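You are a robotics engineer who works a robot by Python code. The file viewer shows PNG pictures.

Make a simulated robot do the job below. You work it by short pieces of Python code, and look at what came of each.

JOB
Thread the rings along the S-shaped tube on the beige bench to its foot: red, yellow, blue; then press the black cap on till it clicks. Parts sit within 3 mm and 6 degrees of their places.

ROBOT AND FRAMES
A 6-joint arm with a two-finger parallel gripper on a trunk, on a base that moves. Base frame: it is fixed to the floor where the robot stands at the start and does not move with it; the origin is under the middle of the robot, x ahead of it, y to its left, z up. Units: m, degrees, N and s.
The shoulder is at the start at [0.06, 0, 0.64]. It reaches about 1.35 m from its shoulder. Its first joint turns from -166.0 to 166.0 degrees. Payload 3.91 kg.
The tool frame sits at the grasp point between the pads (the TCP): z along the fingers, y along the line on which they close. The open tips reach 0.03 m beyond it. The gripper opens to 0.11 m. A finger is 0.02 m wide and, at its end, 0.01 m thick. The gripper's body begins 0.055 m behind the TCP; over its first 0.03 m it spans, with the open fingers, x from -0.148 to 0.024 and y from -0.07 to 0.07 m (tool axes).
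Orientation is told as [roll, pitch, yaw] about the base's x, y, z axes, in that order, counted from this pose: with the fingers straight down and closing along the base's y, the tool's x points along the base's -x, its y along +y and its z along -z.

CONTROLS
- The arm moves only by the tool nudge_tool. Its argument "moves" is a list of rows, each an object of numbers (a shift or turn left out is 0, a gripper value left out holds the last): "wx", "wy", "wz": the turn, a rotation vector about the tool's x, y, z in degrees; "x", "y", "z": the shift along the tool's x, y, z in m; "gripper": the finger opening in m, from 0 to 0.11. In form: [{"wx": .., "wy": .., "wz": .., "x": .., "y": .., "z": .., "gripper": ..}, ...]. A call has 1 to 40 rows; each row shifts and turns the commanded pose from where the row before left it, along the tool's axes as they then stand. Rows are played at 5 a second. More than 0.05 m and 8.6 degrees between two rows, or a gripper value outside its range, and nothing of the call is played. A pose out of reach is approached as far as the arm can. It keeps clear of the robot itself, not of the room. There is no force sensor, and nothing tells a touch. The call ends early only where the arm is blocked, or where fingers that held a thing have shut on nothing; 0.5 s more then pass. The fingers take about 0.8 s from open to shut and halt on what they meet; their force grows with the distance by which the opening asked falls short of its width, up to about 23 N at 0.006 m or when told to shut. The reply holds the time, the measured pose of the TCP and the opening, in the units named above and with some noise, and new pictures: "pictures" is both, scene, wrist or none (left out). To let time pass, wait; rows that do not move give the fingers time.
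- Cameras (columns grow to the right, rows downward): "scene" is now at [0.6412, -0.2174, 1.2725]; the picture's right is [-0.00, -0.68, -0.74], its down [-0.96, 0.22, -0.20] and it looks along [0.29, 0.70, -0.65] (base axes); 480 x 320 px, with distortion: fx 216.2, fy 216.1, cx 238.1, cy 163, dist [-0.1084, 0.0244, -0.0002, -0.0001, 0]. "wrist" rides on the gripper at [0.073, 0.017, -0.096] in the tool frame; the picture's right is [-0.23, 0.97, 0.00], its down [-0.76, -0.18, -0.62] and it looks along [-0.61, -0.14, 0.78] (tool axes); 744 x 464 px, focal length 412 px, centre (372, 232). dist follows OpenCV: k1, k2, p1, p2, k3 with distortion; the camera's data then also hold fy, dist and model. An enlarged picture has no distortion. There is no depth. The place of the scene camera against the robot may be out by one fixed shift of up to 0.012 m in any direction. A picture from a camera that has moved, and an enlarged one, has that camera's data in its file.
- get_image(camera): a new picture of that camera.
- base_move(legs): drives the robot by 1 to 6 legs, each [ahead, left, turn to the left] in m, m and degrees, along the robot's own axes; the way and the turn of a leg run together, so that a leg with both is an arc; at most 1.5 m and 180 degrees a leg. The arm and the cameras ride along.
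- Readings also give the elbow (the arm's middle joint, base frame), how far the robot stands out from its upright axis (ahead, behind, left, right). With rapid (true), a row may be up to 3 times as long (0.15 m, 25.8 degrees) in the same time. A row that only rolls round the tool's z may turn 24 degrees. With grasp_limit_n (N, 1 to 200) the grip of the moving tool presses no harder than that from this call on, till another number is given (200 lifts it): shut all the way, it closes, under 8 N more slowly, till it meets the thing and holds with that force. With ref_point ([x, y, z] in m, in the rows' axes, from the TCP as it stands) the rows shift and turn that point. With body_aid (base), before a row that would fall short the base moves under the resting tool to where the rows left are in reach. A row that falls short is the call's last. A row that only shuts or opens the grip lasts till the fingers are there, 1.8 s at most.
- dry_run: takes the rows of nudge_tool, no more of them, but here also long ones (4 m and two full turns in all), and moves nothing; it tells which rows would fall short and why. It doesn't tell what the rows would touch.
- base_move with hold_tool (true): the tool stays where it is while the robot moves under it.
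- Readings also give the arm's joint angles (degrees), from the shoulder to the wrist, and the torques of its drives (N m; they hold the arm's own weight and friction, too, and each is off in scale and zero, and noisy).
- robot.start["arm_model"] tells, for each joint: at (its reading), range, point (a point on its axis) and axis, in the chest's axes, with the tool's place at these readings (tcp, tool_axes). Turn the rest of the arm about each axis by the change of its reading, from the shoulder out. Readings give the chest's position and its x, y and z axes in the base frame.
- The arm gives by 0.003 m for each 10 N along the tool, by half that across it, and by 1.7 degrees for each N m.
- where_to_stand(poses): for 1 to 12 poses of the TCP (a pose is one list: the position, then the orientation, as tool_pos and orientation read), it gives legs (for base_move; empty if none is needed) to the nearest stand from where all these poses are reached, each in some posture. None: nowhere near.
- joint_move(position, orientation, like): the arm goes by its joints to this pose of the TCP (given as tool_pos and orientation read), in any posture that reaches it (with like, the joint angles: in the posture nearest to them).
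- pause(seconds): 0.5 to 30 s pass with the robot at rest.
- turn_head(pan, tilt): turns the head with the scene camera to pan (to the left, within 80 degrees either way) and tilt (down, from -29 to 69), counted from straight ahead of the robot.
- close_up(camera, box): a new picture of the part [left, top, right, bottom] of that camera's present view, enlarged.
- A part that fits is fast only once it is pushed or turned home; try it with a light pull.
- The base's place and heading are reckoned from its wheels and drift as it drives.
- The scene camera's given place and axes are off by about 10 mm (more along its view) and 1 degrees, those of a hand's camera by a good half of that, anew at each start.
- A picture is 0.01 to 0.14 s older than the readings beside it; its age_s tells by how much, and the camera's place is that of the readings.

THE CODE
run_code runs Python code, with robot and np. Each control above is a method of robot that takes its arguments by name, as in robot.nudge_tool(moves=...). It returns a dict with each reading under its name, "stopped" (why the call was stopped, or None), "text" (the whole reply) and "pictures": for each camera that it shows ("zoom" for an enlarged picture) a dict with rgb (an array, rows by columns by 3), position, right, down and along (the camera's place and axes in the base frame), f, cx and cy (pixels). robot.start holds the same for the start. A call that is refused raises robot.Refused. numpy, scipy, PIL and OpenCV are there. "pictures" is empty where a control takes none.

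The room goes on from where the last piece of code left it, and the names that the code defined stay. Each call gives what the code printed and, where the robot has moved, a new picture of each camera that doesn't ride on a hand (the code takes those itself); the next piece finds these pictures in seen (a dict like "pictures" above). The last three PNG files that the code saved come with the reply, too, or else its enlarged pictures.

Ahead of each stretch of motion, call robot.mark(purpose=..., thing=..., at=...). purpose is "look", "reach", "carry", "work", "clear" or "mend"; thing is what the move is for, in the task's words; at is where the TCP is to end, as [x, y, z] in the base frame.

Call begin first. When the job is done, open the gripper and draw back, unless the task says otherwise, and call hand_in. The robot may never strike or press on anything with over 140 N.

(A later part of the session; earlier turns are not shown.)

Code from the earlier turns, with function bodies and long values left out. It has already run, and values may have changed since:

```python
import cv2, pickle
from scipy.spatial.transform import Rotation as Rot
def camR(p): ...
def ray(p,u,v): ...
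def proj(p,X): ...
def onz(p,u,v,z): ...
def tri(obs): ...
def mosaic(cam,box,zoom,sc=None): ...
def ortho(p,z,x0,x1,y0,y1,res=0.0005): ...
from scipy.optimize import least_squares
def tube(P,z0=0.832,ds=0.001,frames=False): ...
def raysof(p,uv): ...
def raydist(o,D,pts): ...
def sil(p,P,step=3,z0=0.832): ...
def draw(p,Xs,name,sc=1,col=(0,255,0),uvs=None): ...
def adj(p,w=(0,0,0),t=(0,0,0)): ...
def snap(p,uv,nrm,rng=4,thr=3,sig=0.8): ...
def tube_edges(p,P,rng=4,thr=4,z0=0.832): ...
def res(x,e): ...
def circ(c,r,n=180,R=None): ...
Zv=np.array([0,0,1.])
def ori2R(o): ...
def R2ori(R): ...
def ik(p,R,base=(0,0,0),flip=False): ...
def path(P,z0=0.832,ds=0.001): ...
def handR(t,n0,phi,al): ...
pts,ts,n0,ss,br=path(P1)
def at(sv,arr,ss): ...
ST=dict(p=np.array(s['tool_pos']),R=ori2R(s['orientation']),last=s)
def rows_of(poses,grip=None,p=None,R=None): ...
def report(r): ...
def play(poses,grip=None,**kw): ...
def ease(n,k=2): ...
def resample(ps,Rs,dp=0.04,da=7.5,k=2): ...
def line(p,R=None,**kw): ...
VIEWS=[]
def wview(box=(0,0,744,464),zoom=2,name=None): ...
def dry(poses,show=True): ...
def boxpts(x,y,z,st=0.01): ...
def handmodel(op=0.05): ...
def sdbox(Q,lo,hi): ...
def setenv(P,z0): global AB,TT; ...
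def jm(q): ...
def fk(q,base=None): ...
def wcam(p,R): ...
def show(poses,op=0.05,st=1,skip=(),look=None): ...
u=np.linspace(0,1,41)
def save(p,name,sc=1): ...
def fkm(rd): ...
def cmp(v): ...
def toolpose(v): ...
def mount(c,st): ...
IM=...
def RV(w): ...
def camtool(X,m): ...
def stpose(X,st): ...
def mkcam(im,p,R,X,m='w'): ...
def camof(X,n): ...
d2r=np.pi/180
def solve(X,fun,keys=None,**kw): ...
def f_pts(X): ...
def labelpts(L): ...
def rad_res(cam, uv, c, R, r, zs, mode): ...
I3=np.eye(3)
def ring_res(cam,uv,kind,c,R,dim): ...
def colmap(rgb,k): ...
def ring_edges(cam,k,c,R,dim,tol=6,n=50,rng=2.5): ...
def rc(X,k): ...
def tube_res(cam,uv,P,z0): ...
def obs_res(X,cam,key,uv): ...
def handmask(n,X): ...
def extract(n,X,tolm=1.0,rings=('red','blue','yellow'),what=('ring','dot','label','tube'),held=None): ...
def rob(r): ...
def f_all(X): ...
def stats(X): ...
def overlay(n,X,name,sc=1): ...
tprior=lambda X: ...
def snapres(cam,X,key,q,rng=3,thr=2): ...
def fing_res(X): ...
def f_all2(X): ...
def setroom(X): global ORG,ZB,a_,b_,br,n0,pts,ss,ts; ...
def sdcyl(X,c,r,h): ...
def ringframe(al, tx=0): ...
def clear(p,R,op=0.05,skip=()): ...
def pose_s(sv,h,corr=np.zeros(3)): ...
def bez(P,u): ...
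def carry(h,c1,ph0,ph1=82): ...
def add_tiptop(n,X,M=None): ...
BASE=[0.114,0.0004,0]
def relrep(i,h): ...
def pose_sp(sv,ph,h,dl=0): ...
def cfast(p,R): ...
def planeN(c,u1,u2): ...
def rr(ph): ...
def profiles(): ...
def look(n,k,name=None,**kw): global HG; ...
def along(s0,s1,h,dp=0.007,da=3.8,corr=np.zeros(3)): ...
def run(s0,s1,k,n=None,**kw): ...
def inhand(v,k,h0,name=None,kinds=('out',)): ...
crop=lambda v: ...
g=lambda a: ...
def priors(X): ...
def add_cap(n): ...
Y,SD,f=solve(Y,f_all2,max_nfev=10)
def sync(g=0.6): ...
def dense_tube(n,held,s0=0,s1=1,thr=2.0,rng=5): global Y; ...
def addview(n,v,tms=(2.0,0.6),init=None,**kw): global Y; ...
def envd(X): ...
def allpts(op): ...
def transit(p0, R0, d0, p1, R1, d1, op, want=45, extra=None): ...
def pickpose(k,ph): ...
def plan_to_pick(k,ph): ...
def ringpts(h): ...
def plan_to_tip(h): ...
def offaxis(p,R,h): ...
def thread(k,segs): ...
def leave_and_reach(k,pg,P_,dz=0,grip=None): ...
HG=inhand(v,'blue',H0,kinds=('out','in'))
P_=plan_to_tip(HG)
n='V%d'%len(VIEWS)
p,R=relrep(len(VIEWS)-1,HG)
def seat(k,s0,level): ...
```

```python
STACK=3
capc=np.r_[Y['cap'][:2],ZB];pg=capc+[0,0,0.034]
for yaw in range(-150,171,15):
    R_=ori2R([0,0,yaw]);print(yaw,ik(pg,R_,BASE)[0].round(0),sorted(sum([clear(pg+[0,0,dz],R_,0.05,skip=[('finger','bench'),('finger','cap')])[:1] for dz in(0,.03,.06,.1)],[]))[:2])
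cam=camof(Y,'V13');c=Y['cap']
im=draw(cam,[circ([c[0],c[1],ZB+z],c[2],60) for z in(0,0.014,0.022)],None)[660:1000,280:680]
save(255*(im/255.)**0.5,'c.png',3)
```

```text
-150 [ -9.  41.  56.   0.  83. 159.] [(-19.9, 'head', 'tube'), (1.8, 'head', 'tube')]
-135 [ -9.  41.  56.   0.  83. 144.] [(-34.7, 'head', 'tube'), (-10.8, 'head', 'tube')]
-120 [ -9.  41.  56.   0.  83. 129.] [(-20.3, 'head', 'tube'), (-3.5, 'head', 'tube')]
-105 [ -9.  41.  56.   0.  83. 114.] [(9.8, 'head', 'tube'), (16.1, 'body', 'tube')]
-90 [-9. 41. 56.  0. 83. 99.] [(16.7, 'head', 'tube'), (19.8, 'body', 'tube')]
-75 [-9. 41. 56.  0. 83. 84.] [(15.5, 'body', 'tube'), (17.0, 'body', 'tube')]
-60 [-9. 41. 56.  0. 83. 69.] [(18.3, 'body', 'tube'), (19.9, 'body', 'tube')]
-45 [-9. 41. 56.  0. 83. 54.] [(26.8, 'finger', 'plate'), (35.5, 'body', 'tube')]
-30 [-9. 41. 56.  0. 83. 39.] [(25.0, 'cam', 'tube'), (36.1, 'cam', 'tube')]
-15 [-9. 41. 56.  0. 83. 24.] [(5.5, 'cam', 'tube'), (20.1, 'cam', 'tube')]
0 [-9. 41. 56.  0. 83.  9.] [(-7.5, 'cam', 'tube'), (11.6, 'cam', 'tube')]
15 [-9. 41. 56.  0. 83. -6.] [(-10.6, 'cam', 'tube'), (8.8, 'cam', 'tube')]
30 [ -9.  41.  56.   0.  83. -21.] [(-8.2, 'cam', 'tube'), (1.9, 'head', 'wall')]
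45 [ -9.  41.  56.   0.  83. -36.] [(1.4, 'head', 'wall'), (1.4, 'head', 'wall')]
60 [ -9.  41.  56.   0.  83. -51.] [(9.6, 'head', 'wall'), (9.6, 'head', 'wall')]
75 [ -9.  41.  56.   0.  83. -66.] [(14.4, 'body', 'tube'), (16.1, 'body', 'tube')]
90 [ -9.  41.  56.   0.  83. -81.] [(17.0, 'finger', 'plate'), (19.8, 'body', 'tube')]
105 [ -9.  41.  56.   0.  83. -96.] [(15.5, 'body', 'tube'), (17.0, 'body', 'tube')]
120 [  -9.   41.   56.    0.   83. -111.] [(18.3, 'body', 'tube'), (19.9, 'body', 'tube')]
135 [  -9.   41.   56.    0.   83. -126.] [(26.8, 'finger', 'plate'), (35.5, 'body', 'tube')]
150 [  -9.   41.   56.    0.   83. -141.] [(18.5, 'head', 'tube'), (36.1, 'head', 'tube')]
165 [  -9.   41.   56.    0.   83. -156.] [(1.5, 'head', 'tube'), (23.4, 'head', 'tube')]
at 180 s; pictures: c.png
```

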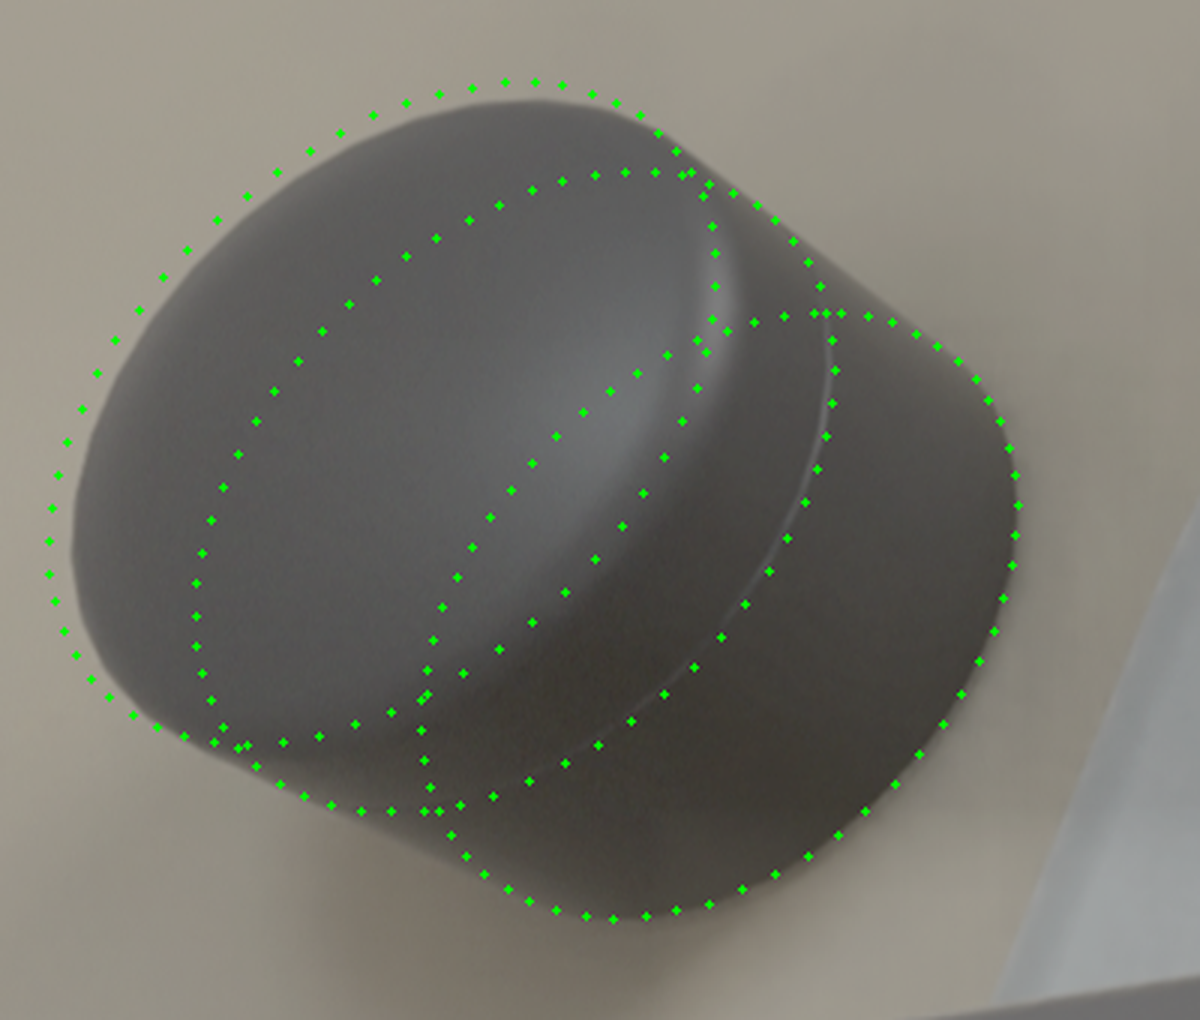

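```python
sync(0.8)
Rg=ori2R([0,0,137]);pg=capc+[0,0,0.034];pre=pg+[0,0,0.035]
pset=pose_s(br[9]-0.0081-0.032,HG)[0];print((pset-ST['p'])*1e3)
back=-ST['R'][:,2]*0.03+[0,0,0.008]
ps,Rs=transit(pset+back,ST['R'],back*1.0,pre,Rg,np.array([0,0,.03]),0.07,want=35)
P_=resample([pset]+ps,[ST['R']]+Rs,dp=0.022,da=7,k=2);show(P_,0.07)
ok=dry(P_+[(pg,Rg)])['text'].startswith('every') and min(clear(p,R,0.07)[0][0] for p,R in P_[3:])>20;print(ok)
if ok:
    robot.mark(purpose='clear',thing='blue ring',at=pset.tolist())
    play([(pset,ST['R'])]*2,[None,0.07])
    robot.mark(purpose='reach',thing='black cap',at=pg.tolist())
    r=play(P_,[None]*6+[0.05]*(len(P_)-6))
    v=wview(zoom=3);save(v,'o1.png')
```

```text
[ 0.7552  0.3116 -0.727 ]
0 [1.036 0.179 0.87 ] [-23.  39.  69. -61. 106. -63.] jm 9.0 [(8.9, 'finger', 'stack'), (26.9, 'finger', 'tube')] 
1 [1.037 0.191 0.877] [-24.  40.  67. -61. 107. -64.] jm 8.0 [(10.3, 'finger', 'stack'), (27.0, 'finger', 'tube')] 
2 [1.038 0.208 0.889] [-25.  40.  65. -61. 108. -66.] jm 7.0 [(21.0, 'finger', 'stack'), (31.7, 'finger', 'tube')] 
3 [1.042 0.221 0.9  ] [-25.  41.  62. -57. 108. -72.] jm 7.0 [(34.4, 'finger', 'stack'), (36.0, 'finger', 'tube')] 
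4 [1.048 0.229 0.908] [-25.  41.  59. -53. 108. -77.] jm 7.0 [(37.5, 'finger', 'tube'), (43.3, 'finger', 'stack')] 
5 [1.056 0.234 0.914] [-24.  42.  55. -49. 108. -83.] jm 7.0 [(37.4, 'finger', 'tube'), (49.2, 'finger', 'stack')] 
6 [1.067 0.237 0.917] [-23.  43.  52. -45. 107. -88.] jm 8.0 [(35.8, 'finger', 'tube'), (52.2, 'finger', 'stack')] 
7 [1.08  0.235 0.918] [-22.  44.  48. -40. 107. -93.] jm 8.0 [(32.9, 'finger', 'tube'), (52.0, 'finger', 'stack')] 
8 [1.094 0.23  0.916] [-21.  45.  45. -36. 106. -97.] jm 9.0 [(31.2, 'finger', 'tube'), (48.2, 'finger', 'stack')] 
9 [1.108 0.22  0.912] [ -19.   46.   43.  -30.  105. -101.] jm 10.0 [(33.8, 'finger', 'tube'), (41.5, 'finger', 'stack')] 
10 [1.12  0.208 0.905] [ -17.   46.   42.  -25.  103. -106.] jm 12.0 [(35.1, 'finger', 'stack'), (38.4, 'finger', 'tube')] 
11 [1.129 0.195 0.899] [ -16.   46.   42.  -20.  101. -110.] jm 14.0 [(31.5, 'finger', 'stack'), (42.2, 'finger', 'tube')] 
12 [1.135 0.183 0.892] [ -14.   45.   43.  -15.   98. -114.] jm 17.0 [(31.9, 'finger', 'stack'), (42.6, 'body', 'tube')] 
13 [1.137 0.173 0.887] [ -12.   44.   45.  -10.   95. -119.] jm 20.0 [(34.8, 'finger', 'stack'), (38.5, 'body', 'tube')] 
14 [1.136 0.164 0.882] [ -11.   42.   48.   -4.   91. -123.] jm 24.0 [(34.0, 'finger', 'cap'), (37.2, 'finger', 'stack')] 
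15 [1.133 0.16  0.876] [ -10.   41.   51.   -1.   88. -127.] jm 27.0 [(29.8, 'finger', 'cap'), (37.0, 'finger', 'stack')] 
16 [1.131 0.159 0.87 ] [  -9.   41.   53.   -0.   87. -128.] jm 28.0 [(25.7, 'finger', 'cap'), (34.7, 'finger', 'stack')] 
every row is in reach
True
t 180.4 stopped None pos [1.0367 0.1732 0.8644] ori [0.3, 69.5, 87.7] grip 0.0703
   err mm [ 0.5 -0.3 -1.4] deg [-0.1   0.04  0.08] q [-22.8, 38.8, 0.0, 69.7, -61.4, 105.5, -62.7] tau [-0.96, -59.74, 1.16, -18.4, -1.31, 0.33, 0.38]
t 184.4 stopped None pos [1.1336 0.1594 0.8692] ori [-0.2, 0.1, 136.8] grip 0.0503
   err mm [ 2.2  0.4 -0.7] deg [ 0.08 -0.21 -0.2 ] q [-9.5, 40.2, 0.0, 52.8, 0.1, 86.4, -127.4] tau [-0.58, -62.2, 1.42, -19.56, 0.01, -0.17, 0.23]
at 184 s; pictures: scene, o1.png
```

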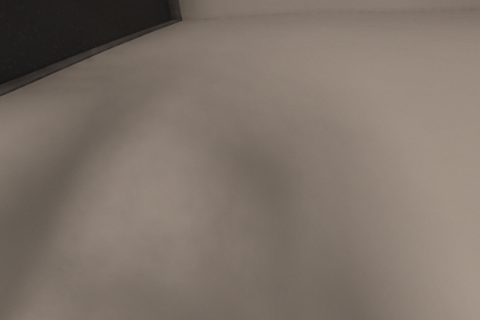

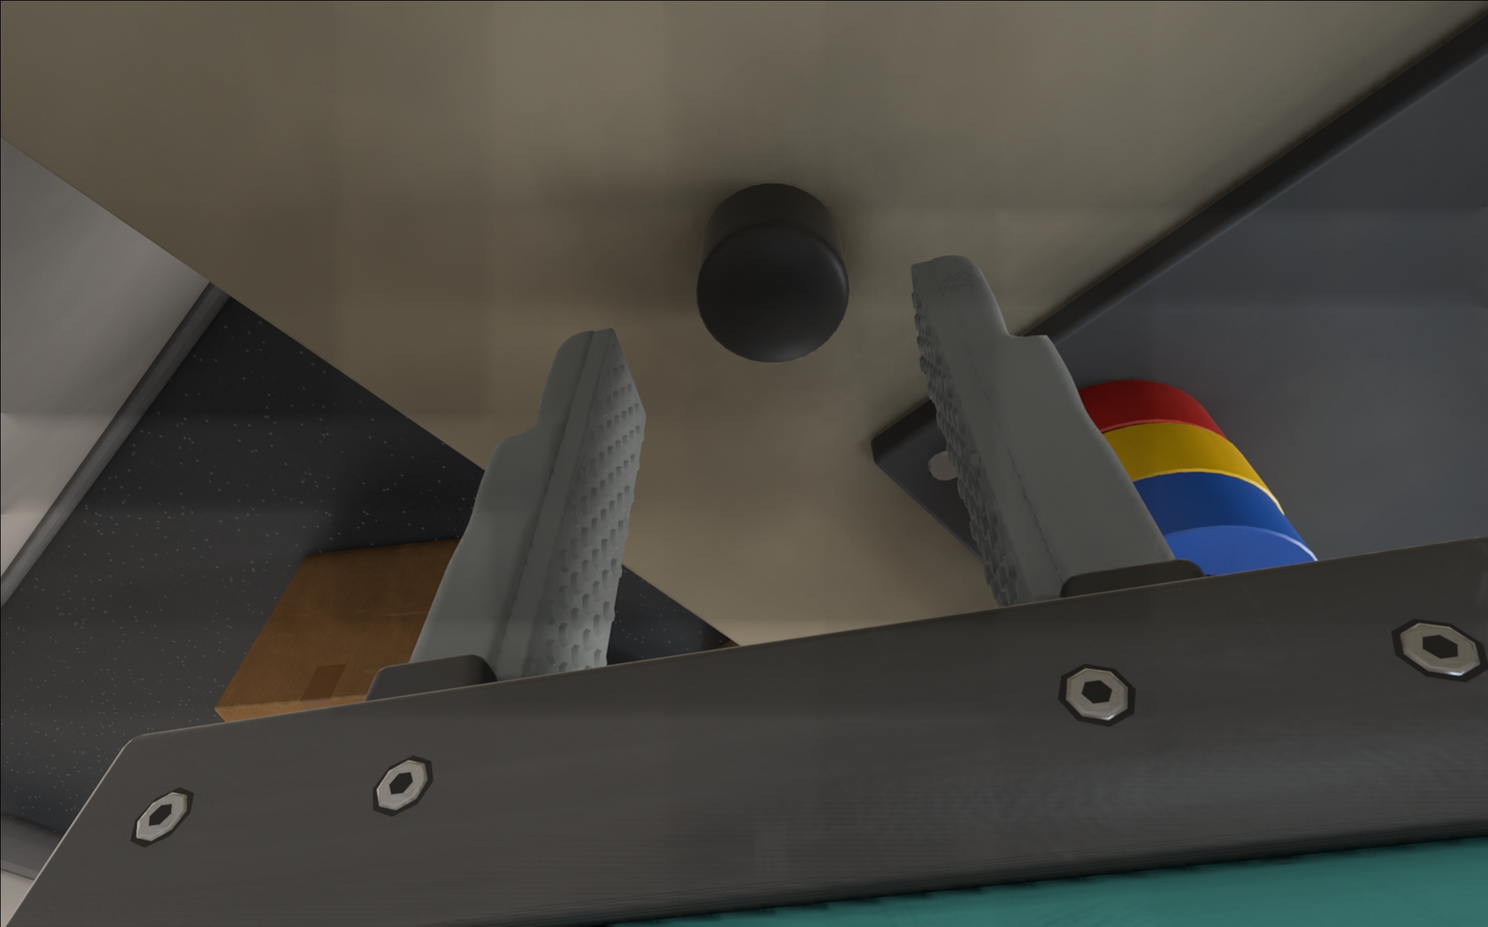

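```python
def capprof(sh):
    r,h,ft,fb=sh;a=np.radians([0,22,45,67,90])
    return np.r_[r-ft+ft*np.sin(a),[r]*14,r-fb+fb*np.cos(a)],np.r_[h-ft+ft*np.cos(a),np.linspace(h-ft,fb,16)[1:-1],fb-fb*np.sin(a)]
def cap_res(cam,uv,c,F,sh): rr_,zz=capprof(sh);return rad_res(cam,uv,c,F,rr_,zz,'min')
def cap_edges(cam,c,F,sh,rng,M=None,thr=2.5):
    uv=proj(cam,np.vstack([circ(c+F[:,2]*z,r_,90,F) for r_,z in zip(*capprof(sh))])).astype(np.float32)
    H_=cv2.convexHull(uv)[:,0].astype(float);H_=np.vstack([H_,H_[:1]]);L=np.r_[0,np.cumsum(np.linalg.norm(np.diff(H_,axis=0),axis=1))]
    l=np.linspace(0,L[-1],100);q=np.c_[np.interp(l,L,H_[:,0]),np.interp(l,L,H_[:,1])];t=np.gradient(q,axis=0);t/=np.linalg.norm(t,axis=1)[:,None]
    return snap(cam,q,np.c_[-t[:,1],t[:,0]],rng,thr)[0]
FD=np.diag([1.,-1,-1])
Z_=dict(sh=np.array([.0149,.022,.002,.0004]),ct=np.array([0,0,.069]));camt=mkcam(v,np.zeros(3),I3,Y)
CV={n:camof(Y,n) for n in('V13','V9','V7','V6')}
for n in CV: Z_[n]=capc.copy()
for rng in(14,5,3):
    Et=cap_edges(camt,Z_['ct'],FD,Z_['sh'],rng);EE={n:cap_edges(c,Z_[n],I3,Z_['sh'],min(rng,5)) for n,c in CV.items()}
    Z_,sd,f=solve(Z_,lambda X:[rob(cap_res(camt,Et,X['ct'],FD,X['sh'])/.7),(X['ct'][2:]-.0688)/.0007,(X['sh']-[.01495,.022,.002,.0004])/[.0001,.0005,.001,.0004]]+[rob(cap_res(CV[n],EE[n],X[n],I3,X['sh'])/.7) for n in CV]+[(X[n]-capc)/.0007 for n in CV])
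print({k:(x*1e3).round(2) for k,x in Z_.items()},sd['ct']*1e3,np.median(abs(cap_res(camt,Et,Z_['ct'],FD,Z_['sh']))),len(Et))
CSH=Z_['sh']
```

```text
{'sh': array([14.78, 22.4 ,  2.62, -0.04]), 'ct': array([ 0.08,  1.06, 68.64]), 'V13': array([1130.97,  159.29,  801.46]), 'V9': array([1131.43,  159.02,  800.82]), 'V7': array([1131.44,  159.02,  800.8 ]), 'V6': array([1131.53,  159.18,  800.56])} [0.0987 0.0229 0.2032] 0.23375317309357094 91
at 184 s; pictures: none, as the robot has not moved
```

```python
CSH[3]=0.0001
ST['p']=capc-ST['R']@Z_['ct']
robot.mark(purpose='reach',thing='black cap',at=pg.tolist())
P_=line(pg,Rg,dp=0.01)
r=play(P_+[P_[-1]]*2,[None]*(len(P_)+1)+[0.0])
def capinhand(v,h0,name=None,free_tilt=1.0):
    cam=mkcam(v,np.zeros(3),I3,Y);h=np.array(h0,float);Fh=lambda h:RV([h[3],h[4],0])@FD
    for rng in(12,5,3):
        E=cap_edges(cam,h[:3],Fh(h),CSH,rng,thr=2)
        f=least_squares(lambda h:np.r_[rob(cap_res(cam,E,h[:3],Fh(h),CSH)/.7),(h-h0)/[.003,.003,.003,free_tilt*d2r,.5*d2r]],h,x_scale=.001);h=f.x
    sd=np.sqrt(np.diag(np.linalg.inv(f.jac.T@f.jac)))
    print('cap in hand mm',(h[:3]*1e3).round(2),'tilt',np.degrees(h[3:]).round(2),'sd',(sd[:3]*1e3).round(2),'res',np.median(abs(cap_res(cam,E,h[:3],Fh(h),CSH))).round(2),len(E))
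    if name: save(255*(draw(cam,[],None,uvs=E)/255.)**0.7,name)
    return h
v=wview(zoom=3);HC=capinhand(v,np.array([0,0,.034,0,0]),'o1.png')
TIP=pts[0].copy();Y_cap=Y['cap'].copy()
_envd2=envd
def envd(X):
    d=_envd2(X);d.pop('cap');return d
def cap_pose(gap,h): return TIP+gap*Zv-Rg@h[:3]
p1=cap_pose(0.012,HC);p0=ST['p']
C=bez([p0,p0+[0,0,.17],p0+[0,0,.29],p1+[.06,.04,.04],p1+[0,0,.04],p1],u)
P_=resample(C,[Rg]*len(u),dp=0.04,k=3);show(P_,0.03);dry(P_);
```

```text
t 187.1 stopped None pos [1.1338 0.157  0.8339] ori [-0.1, 0.0, 136.8] grip 0.0286
   err mm [ 2.4 -2.  -1. ] deg [ 0.07 -0.07 -0.2 ] q [-9.4, 40.1, 0.0, 56.7, 0.1, 82.8, -127.5] tau [-0.71, -59.34, 1.35, -19.35, 0.13, -0.21, 0.26]
cap in hand mm [-0.53  0.2  33.31] tilt [-0.18 -0.04] sd [0.05 0.03 0.12] res 0.31 85
0 [1.131 0.159 0.844] [  -9.   41.   55.    0.   84. -128.] jm 31.0 [(13.6, 'finger', 'bench'), (32.9, 'finger', 'plate')] 
1 [1.131 0.159 0.864] [  -9.   41.   53.    0.   86. -128.] jm 29.0 [(32.7, 'finger', 'bench'), (37.7, 'body', 'tube')] 
2 [1.131 0.158 0.892] [  -9.   41.   50.    0.   89. -128.] jm 26.0 [(45.2, 'finger', 'stack'), (45.9, 'body', 'tube')] 
3 [1.128 0.156 0.93 ] [  -9.   41.   46.    0.   93. -128.] jm 22.0 [(59.4, 'finger', 'tube'), (59.6, 'finger', 'stack')] 
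4 [1.121 0.151 0.968] [  -9.   41.   42.    0.   97. -128.] jm 18.0 [(60.2, 'finger', 'tube'), (80.2, 'cam', 'wall')] 
5 [1.109 0.142 1.003] [  -9.   40.   40.    0.  100. -128.] jm 15.0 [(68.4, 'finger', 'tube'), (90.3, 'cam', 'wall')] 
6 [1.089 0.128 1.033] [  -8.   37.   41.    0.  102. -129.] jm 13.0 [(82.6, 'finger', 'tube'), (105.9, 'cam', 'wall')] 
7 [1.065 0.111 1.056] [  -7.   34.   44.    0.  102. -130.] jm 13.0 [(97.4, 'finger', 'tube'), (125.9, 'cam', 'wall')] 
8 [1.037 0.09  1.072] [  -6.   30.   49.    0.  101. -131.] jm 14.0 [(99.2, 'finger', 'tube'), (148.8, 'cam', 'wall')] 
9 [1.007 0.069 1.083] [  -5.   26.   54.    0.  100. -132.] jm 15.0 [(100.0, 'finger', 'tube'), (167.7, 'body', 'tube')] 
10 [0.976 0.047 1.089] [  -3.   22.   60.    0.   98. -134.] jm 16.0 [(106.2, 'finger', 'tube'), (148.9, 'body', 'tube')] 
11 [0.945 0.024 1.092] [  -2.   19.   65.    0.   97. -135.] jm 17.0 [(97.5, 'finger', 'tube'), (134.7, 'body', 'tube')] 
12 [0.914 0.002 1.092] [  -0.   15.   70.    0.   95. -137.] jm 18.0 [(65.6, 'finger', 'tube'), (126.5, 'body', 'tube')] 
13 [ 0.883 -0.02   1.087] [   2.   12.   75.    0.   94. -139.] jm 19.0 [(39.9, 'finger', 'tube'), (121.8, 'body', 'tube')] 
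14 [ 0.86  -0.036  1.079] [   3.    9.   78.    0.   92. -140.] jm 20.0 [(28.7, 'finger', 'tube'), (113.8, 'body', 'tube')] 
15 [ 0.848 -0.044  1.067] [   4.    8.   81.    0.   91. -141.] jm 22.0 [(19.8, 'finger', 'tube'), (101.6, 'body', 'tube')] 
16 [ 0.847 -0.045  1.058] [   4.    8.   83.    0.   90. -141.] jm 23.0 [(13.5, 'finger', 'tube'), (92.3, 'body', 'tube')] 
every row is in reach
at 187 s; pictures: scene, o1.png
```

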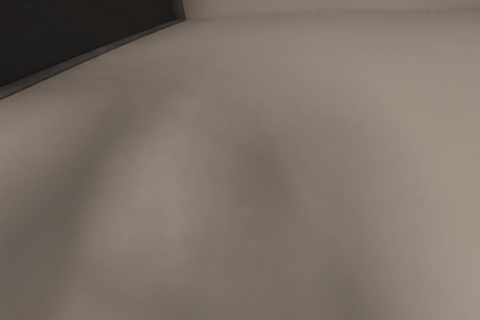

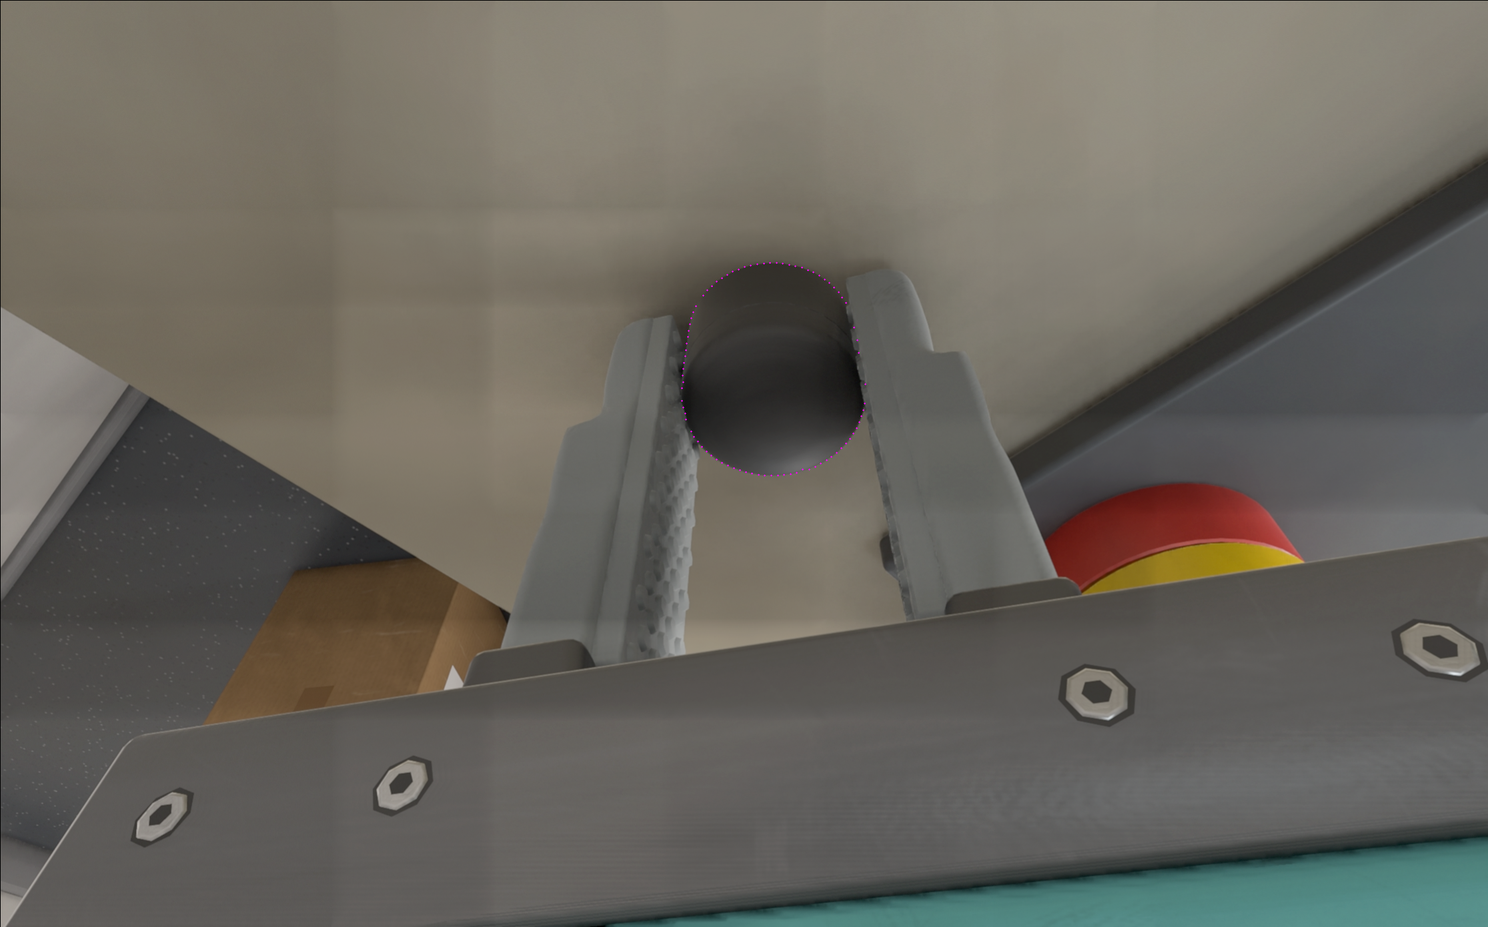

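```python
p1=cap_pose(0.025,HC)
C=bez([p0,p0+[0,0,.17],p0+[-.01,0,.27],p1+[.06,.04,.02],p1+[0,0,.03],p1],u)
P_=resample(C,[Rg]*len(u),dp=0.036,k=3);print(min(clear(p,R,0.03)[0] for p,R in P_[1:]))
robot.mark(purpose='carry',thing='black cap',at=cap_pose(0,HC).tolist())
r=play(P_)
def capmask(n,h):
    cam=camof(Y,n);p,R=stpose(Y,IM[n][1]);c=p+R@h[:3]
    return cv2.convexHull(proj(cam,np.vstack([circ(c+Zv*z,.0158,40) for z in(-.0005,.023)])).astype(np.int32))
_hm=handmask;CAPH=None
def handmask(n,X):
    M=_hm(n,X)
    if CAPH is not None: cv2.fillConvexPoly(M,capmask(n,CAPH),1)
    return M
def caplook(fit=True):
    global CAPH
    v=wview(zoom=3);n='V%d'%(len(VIEWS)-1);h=capinhand(v,HC) if fit else HC;CAPH=h
    i=addview(n,v,tms=(3,1.5,0.6),rings=());dense_tube(n,None,0,0.6,thr=2.5)
    p,R=stpose(Y,i);print('true-cmd',((p-ST['p'])*1e3).round(2),Rot.from_matrix(R@ST['R'].T).as_rotvec(degrees=True).round(2),'| cap rim - tip top mm',((p+R@h[:3]-TIP)*1e3).round(2),'with first seat',((p+R@HC[:3]-TIP)*1e3).round(2),'hand tilt',np.degrees(R[:2,2]).round(2))
    overlay(n,Y,'o1.png');return p,R,h
p,R,h=caplook()
```

```text
(24.1, 'finger', 'tube')
t 191.8 stopped None pos [ 0.8459 -0.0458  1.0665] ori [-0.2, 0.0, 136.6] grip 0.0286
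   err mm [-0.8 -0.9 -4.5] deg [ 0.15 -0.14 -0.4 ] q [3.9, 7.5, 0.0, 81.7, 0.1, 90.5, -140.7] tau [-2.26, -30.22, 1.44, -19.33, 0.03, -0.21, 0.27]
cap in hand mm [-0.52  0.26 33.2 ] tilt [-0.68 -0.27] sd [0.05 0.03 0.12] res 0.23 86
V34 pose corr mm [-0.7  1.1  0.8] deg [-0.18 -0.03  0.19] sd [0.1 0.1 0.1] {('dot', 0): 25, ('dot', 1): 25, ('dot', 2): 25, ('label', 0): 24, ('label', 1): 6, ('label', 2): 22, ('label', 3): 8, ('tube',): 124}
tube pts 381 res 0.35 sd [0.07 0.06 0.09]
true-cmd [-0.57  0.28 -3.21] [-0.04 -0.14 -0.11] | cap rim - tip top mm [-0.53  0.21 21.9 ] with first seat [-0.49  0.26 21.79] hand tilt [ 0.14 -0.04]
at 192 s; pictures: scene, o1.png
```

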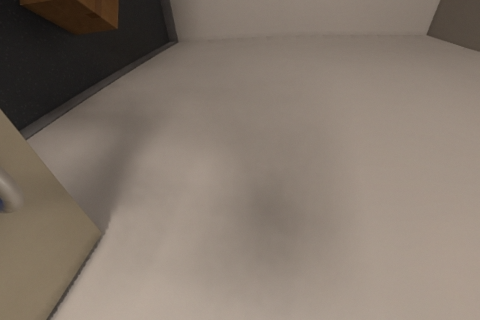

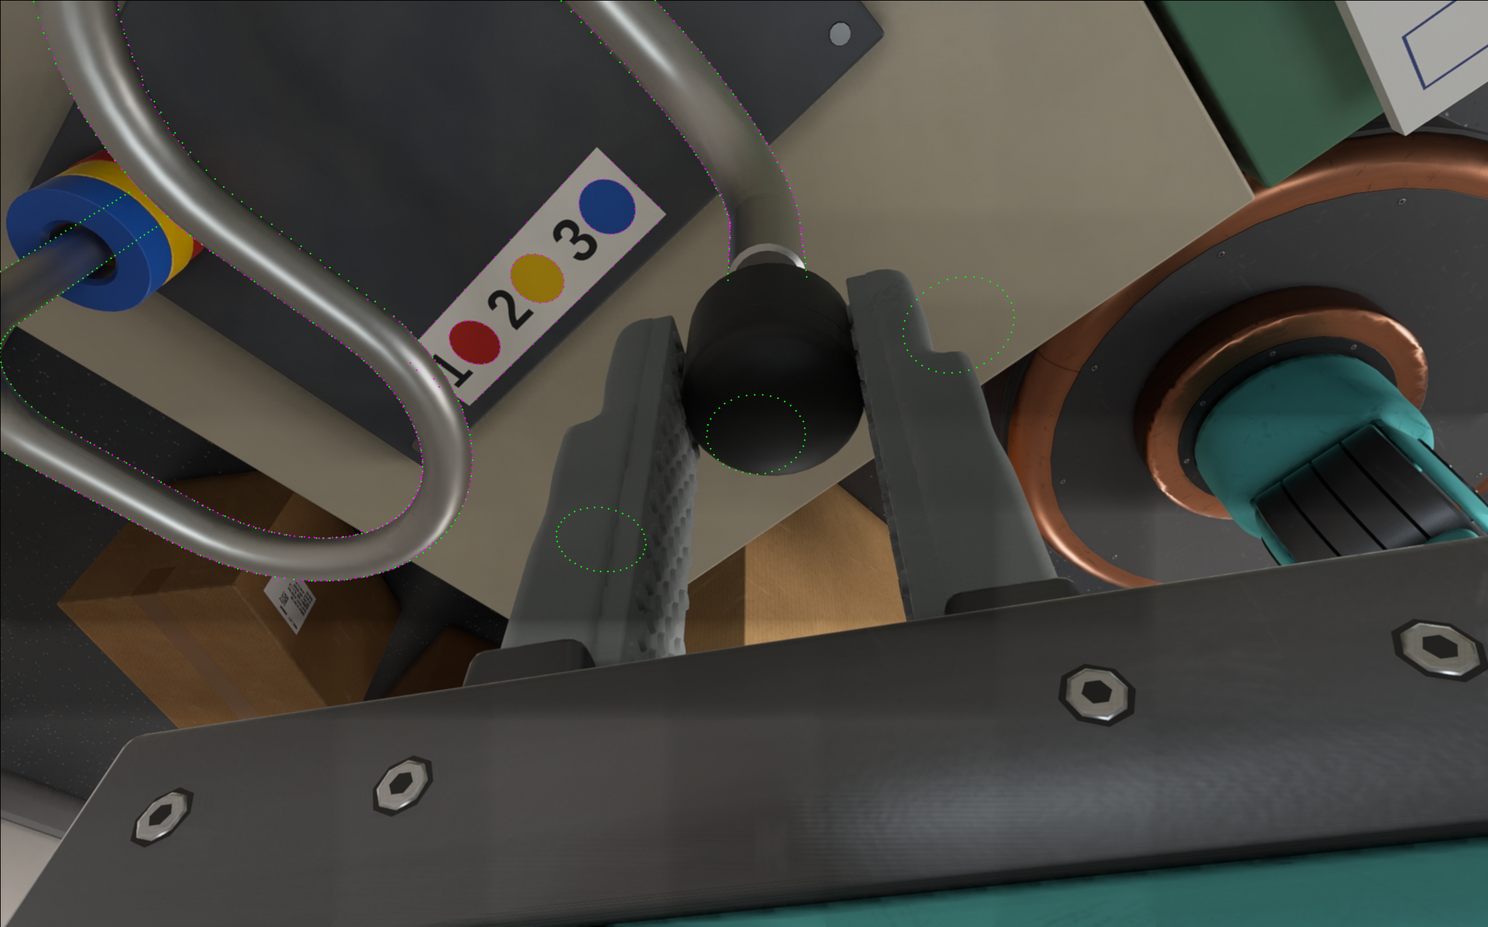

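```python
ST['p']=ST['p']+(p-ST['p'])*[0.8,0.8,0.9];ST['R']=RV(Rot.from_matrix(R@ST['R'].T).as_rotvec()*0.7)@ST['R']
robot.mark(purpose='carry',thing='black cap',at=cap_pose(0,HC).tolist())
r=play(line(cap_pose(0.002,HC),Rg,dp=0.005))
p,R,h=caplook()
```

```text
t 193.7 stopped None pos [ 0.8472 -0.0466  1.048 ] ori [-0.2, 0.0, 136.8] grip 0.0286
   err mm [ 0.5 -1.7  0. ] deg [ 0.15 -0.14 -0.2 ] q [3.8, 7.4, 0.0, 83.8, 0.1, 88.5, -140.7] tau [-0.99, -31.93, 1.09, -19.41, 0.06, -0.32, 0.22]
cap in hand mm [-0.53  0.25 33.23] tilt [-0.5  -0.22] sd [0.04 0.03 0.12] res 0.23 83
V35 pose corr mm [-1.1  1.9  1.3] deg [-0.15  0.04  0.07] sd [0.1 0.1 0.1] {('dot', 0): 25, ('dot', 1): 25, ('dot', 2): 25, ('label', 0): 24, ('label', 1): 5, ('label', 2): 23, ('label', 3): 8, ('tube',): 112}
tube pts 378 res 0.35 sd [0.09 0.06 0.09]
true-cmd [-0.13  1.28  0.95] [-0.02 -0.13 -0.09] | cap rim - tip top mm [-0.09  1.23  3.03] with first seat [-0.05  1.26  2.95] hand tilt [ 0.13 -0.02]
at 194 s; pictures: scene, o1.png
```

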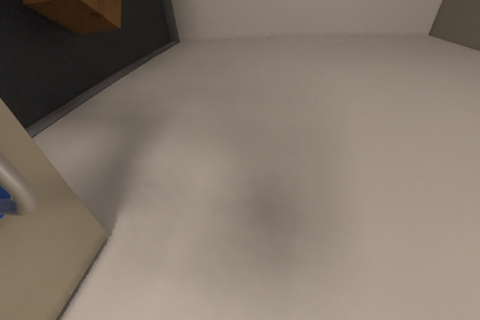

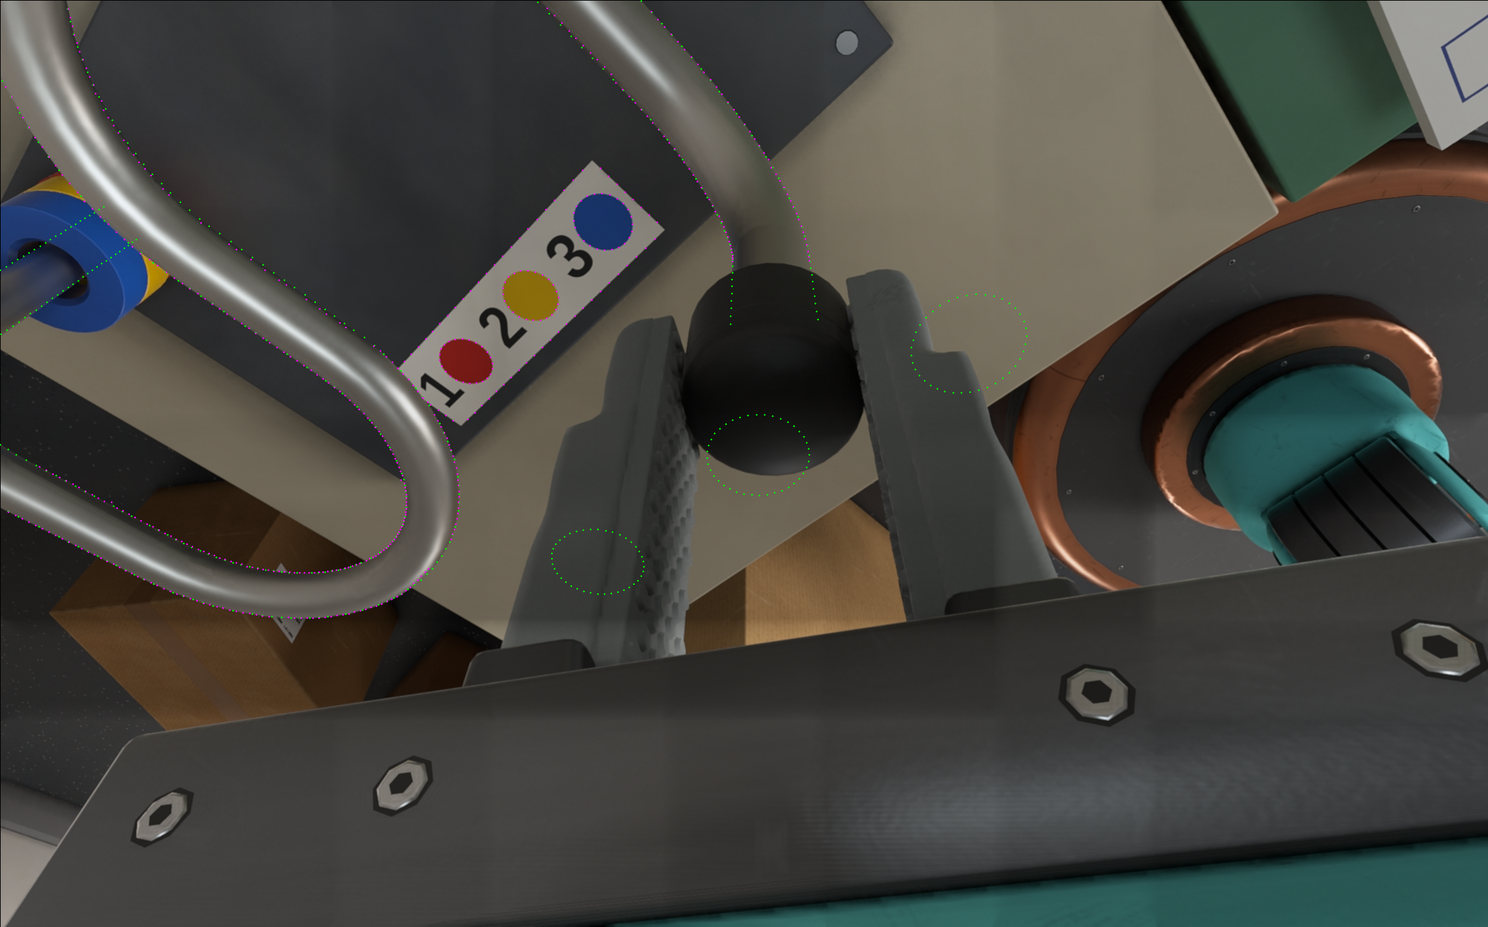

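```python
ST['p']=ST['p']+(p-ST['p'])*[0.8,0.85,0.7]
robot.mark(purpose='carry',thing='black cap',at=cap_pose(-0.003,HC).tolist())
r=play([(cap_pose(g,HC),Rg) for g in(0.0022,0.0015,0.0008,0,-0.001,-0.002,-0.003)])
p,R,h=caplook()
```

```text
t 195.5 stopped None pos [ 0.8486 -0.0468  1.0432] ori [-0.2, 0.0, 136.8] grip 0.0286
   err mm [ 1.9 -1.9  0.2] deg [ 0.15 -0.14 -0.2 ] q [4.0, 7.4, 0.0, 84.3, 0.1, 87.9, -140.8] tau [-0.5, -31.64, 1.6, -19.21, 0.01, -0.22, 0.2]
cap in hand mm [-0.53  0.25 33.23] tilt [-0.59 -0.21] sd [0.04 0.03 0.12] res 0.24 85
V36 pose corr mm [-1.9  1.3  0.2] deg [-0.18 -0.    0.1 ] sd [0.1 0.1 0.1] {('dot', 0): 25, ('dot', 1): 25, ('dot', 2): 25, ('label', 0): 24, ('label', 1): 7, ('label', 2): 24, ('label', 3): 8, ('tube',): 110}
tube pts 365 res 0.34 sd [0.11 0.07 0.09]
true-cmd [ 0.19 -0.29  0.64] [-0.02 -0.14 -0.09] | cap rim - tip top mm [ 0.24 -0.34 -2.28] with first seat [ 0.27 -0.3  -2.37] hand tilt [ 0.14 -0.02]
at 196 s; pictures: scene, o1.png
```

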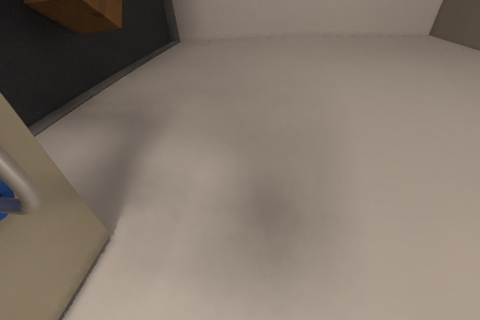

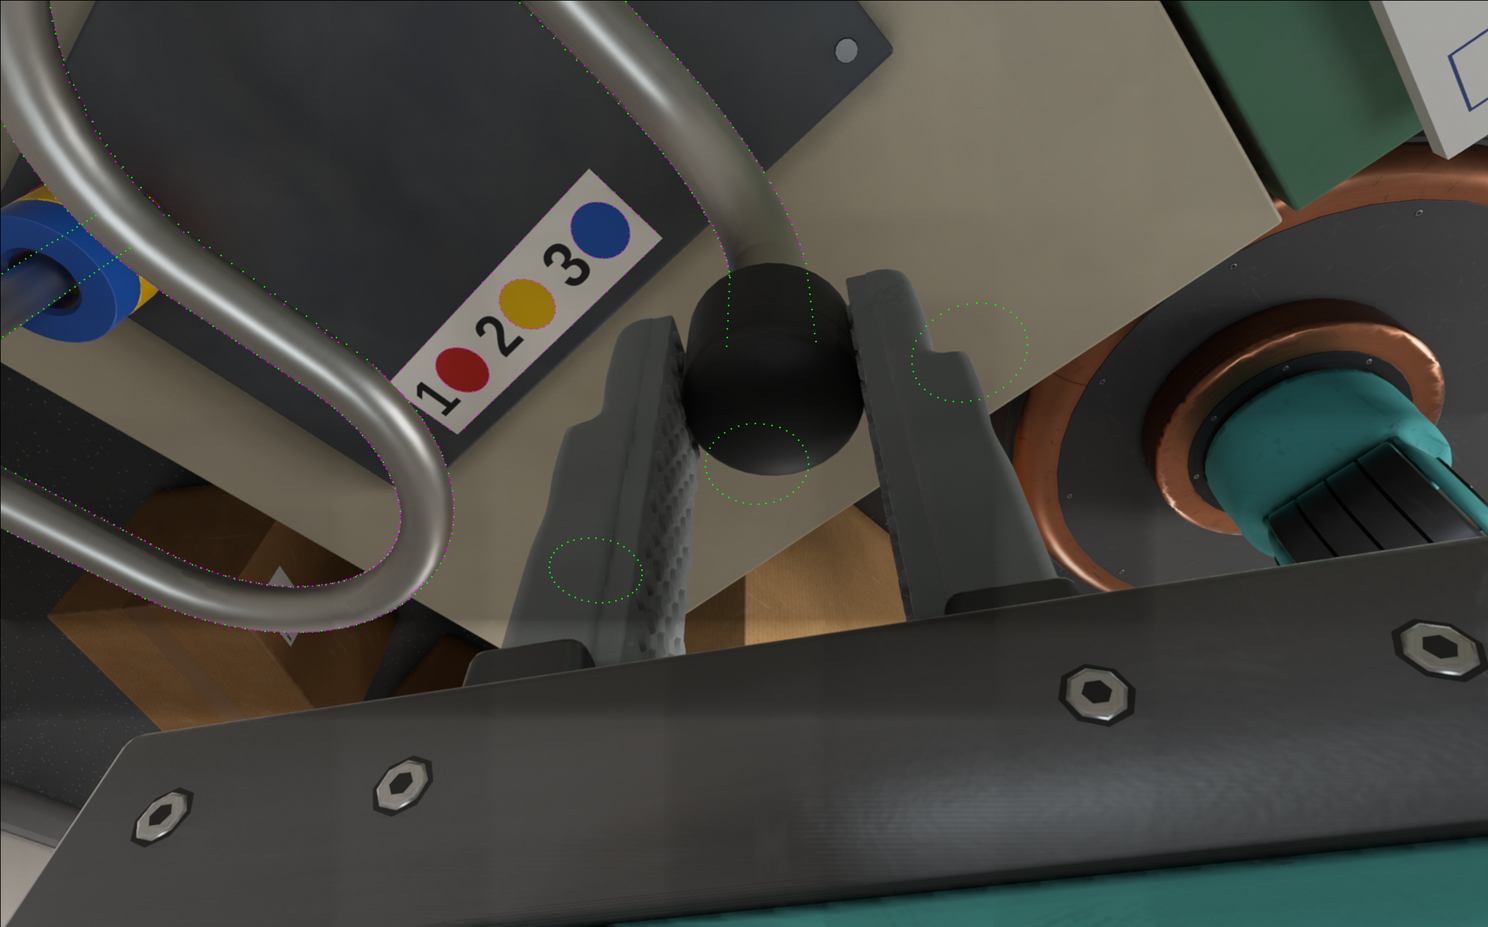

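```python
robot.mark(purpose='work',thing='black cap: press on till it clicks',at=cap_pose(-0.014,HC).tolist())
r=play(line(cap_pose(-0.021,HC),Rg,dp=0.0022))
p,R,h=caplook()
tq=r['joint torques'];print('force est N',(tq[1]+31.7)/0.672,(tq[3]+19.3)/0.55)
```

```text
t 197.9 stopped None pos [ 0.8472 -0.0466  1.0319] ori [-0.4, 0.3, 136.7] grip 0.0286
   err mm [ 0.5 -1.7  6.9] deg [ 0.09 -0.49 -0.3 ] q [4.0, 7.4, 0.0, 85.6, 0.2, 86.4, -140.9] tau [-0.7, -20.8, 1.21, -9.86, -0.29, 0.39, 0.24]
cap in hand mm [-0.55  0.2  33.21] tilt [-0.37 -0.23] sd [0.04 0.03 0.12] res 0.25 82
V37 pose corr mm [-1.3  1.2  0.7] deg [-0.08  0.03  0.17] sd [0.1 0.1 0.1] {('dot', 0): 25, ('dot', 1): 25, ('dot', 2): 25, ('label', 0): 24, ('label', 1): 8, ('label', 2): 24, ('label', 3): 8, ('tube',): 107}
tube pts 361 res 0.31 sd [0.11 0.06 0.08]
true-cmd [ 0.1  -0.41  7.47] [ 0.04 -0.46 -0.06] | cap rim - tip top mm [  0.36  -0.38 -13.44] with first seat [  0.37  -0.39 -13.54] hand tilt [0.46 0.04]
force est N 16.22023809523809 17.163636363636364
at 198 s; pictures: scene, o1.png
```

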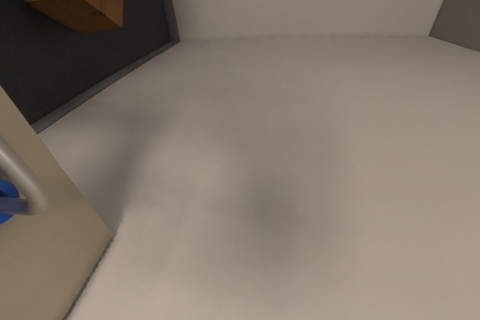

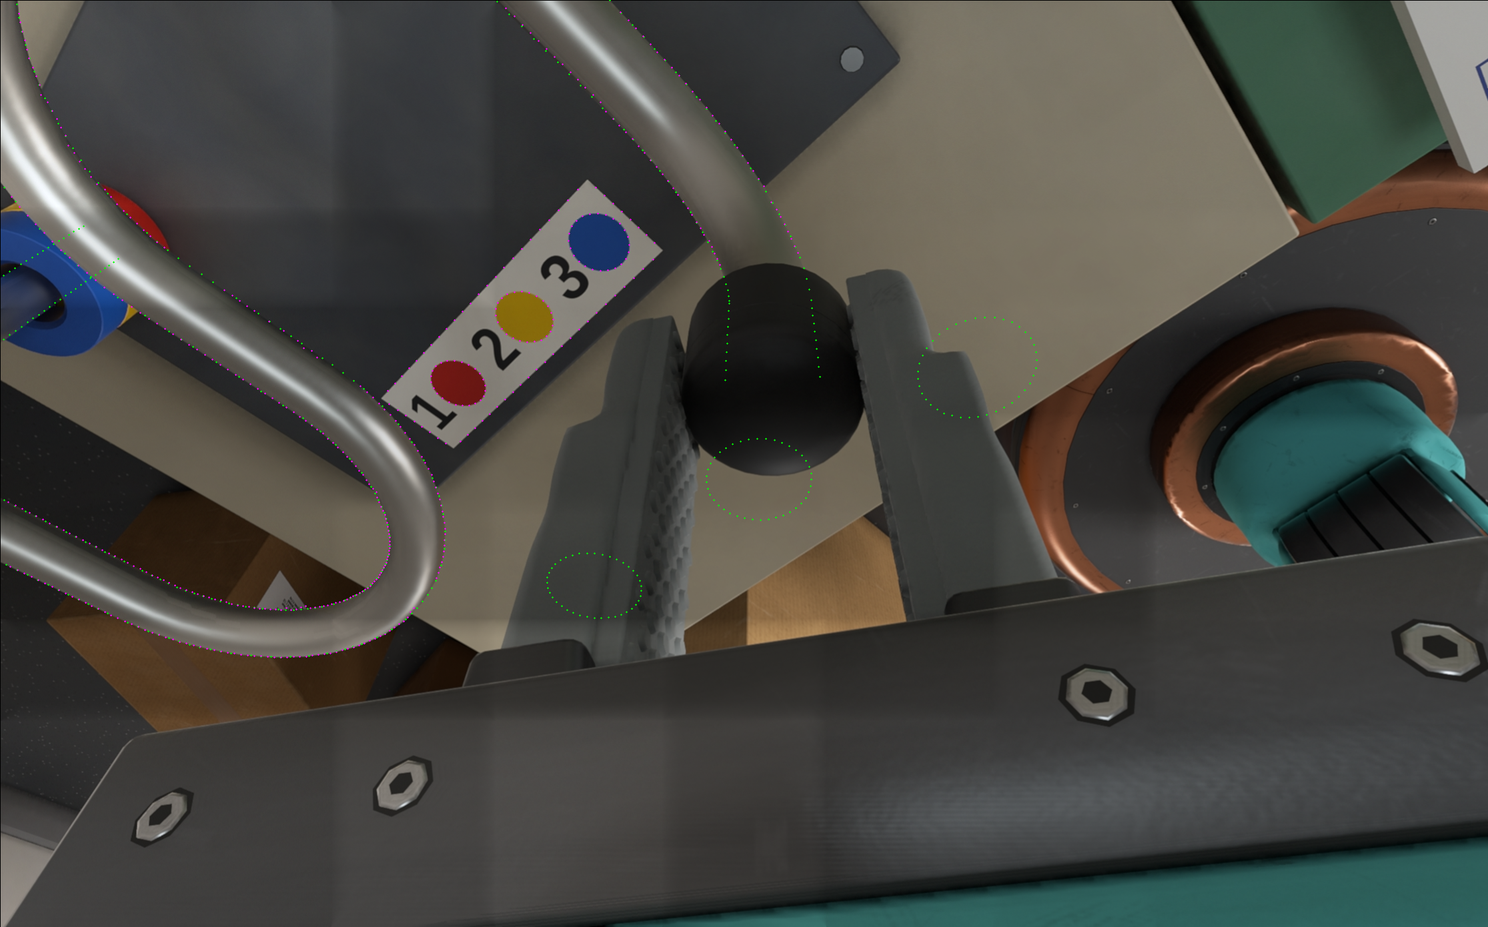

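```python
robot.mark(purpose='work',thing='black cap: press on till it clicks',at=cap_pose(-0.014,HC).tolist())
r=play(line(cap_pose(-0.027,HC),Rg,dp=0.0022))
p,R,h=caplook()
tq=r['joint torques'];print('force est N',(tq[1]+31.7)/0.672,(tq[3]+19.3)/0.55)
```

```text
t 198.9 stopped None pos [ 0.8476 -0.0464  1.0266] ori [-0.2, 0.3, 136.6] grip 0.0289
   err mm [ 0.9 -1.5  7.6] deg [-0.06 -0.36 -0.4 ] q [3.9, 7.4, 0.0, 86.1, 0.0, 86.0, -140.7] tau [-1.45, -19.0, 1.34, -8.89, 0.07, 0.04, 0.19]
cap in hand mm [-0.38  0.15 28.31] tilt [-0.58  0.16] sd [0.05 0.03 0.11] res 0.34 88
V38 pose corr mm [-1.5  0.7  0.4] deg [-0.13  0.03  0.15] sd [0.1 0.1 0.1] {('dot', 0): 25, ('dot', 1): 25, ('dot', 2): 25, ('label', 0): 24, ('label', 1): 8, ('label', 2): 24, ('label', 3): 8, ('tube',): 105}
tube pts 352 res 0.33 sd [0.11 0.06 0.08]
true-cmd [ 0.03 -0.19  8.4 ] [-0.14 -0.29 -0.18] | cap rim - tip top mm [  0.31  -0.33 -13.61] with first seat [  0.19  -0.27 -18.6 ] hand tilt [ 0.29 -0.15]
force est N 18.898809523809522 18.927272727272726
at 199 s; pictures: scene, o1.png
```

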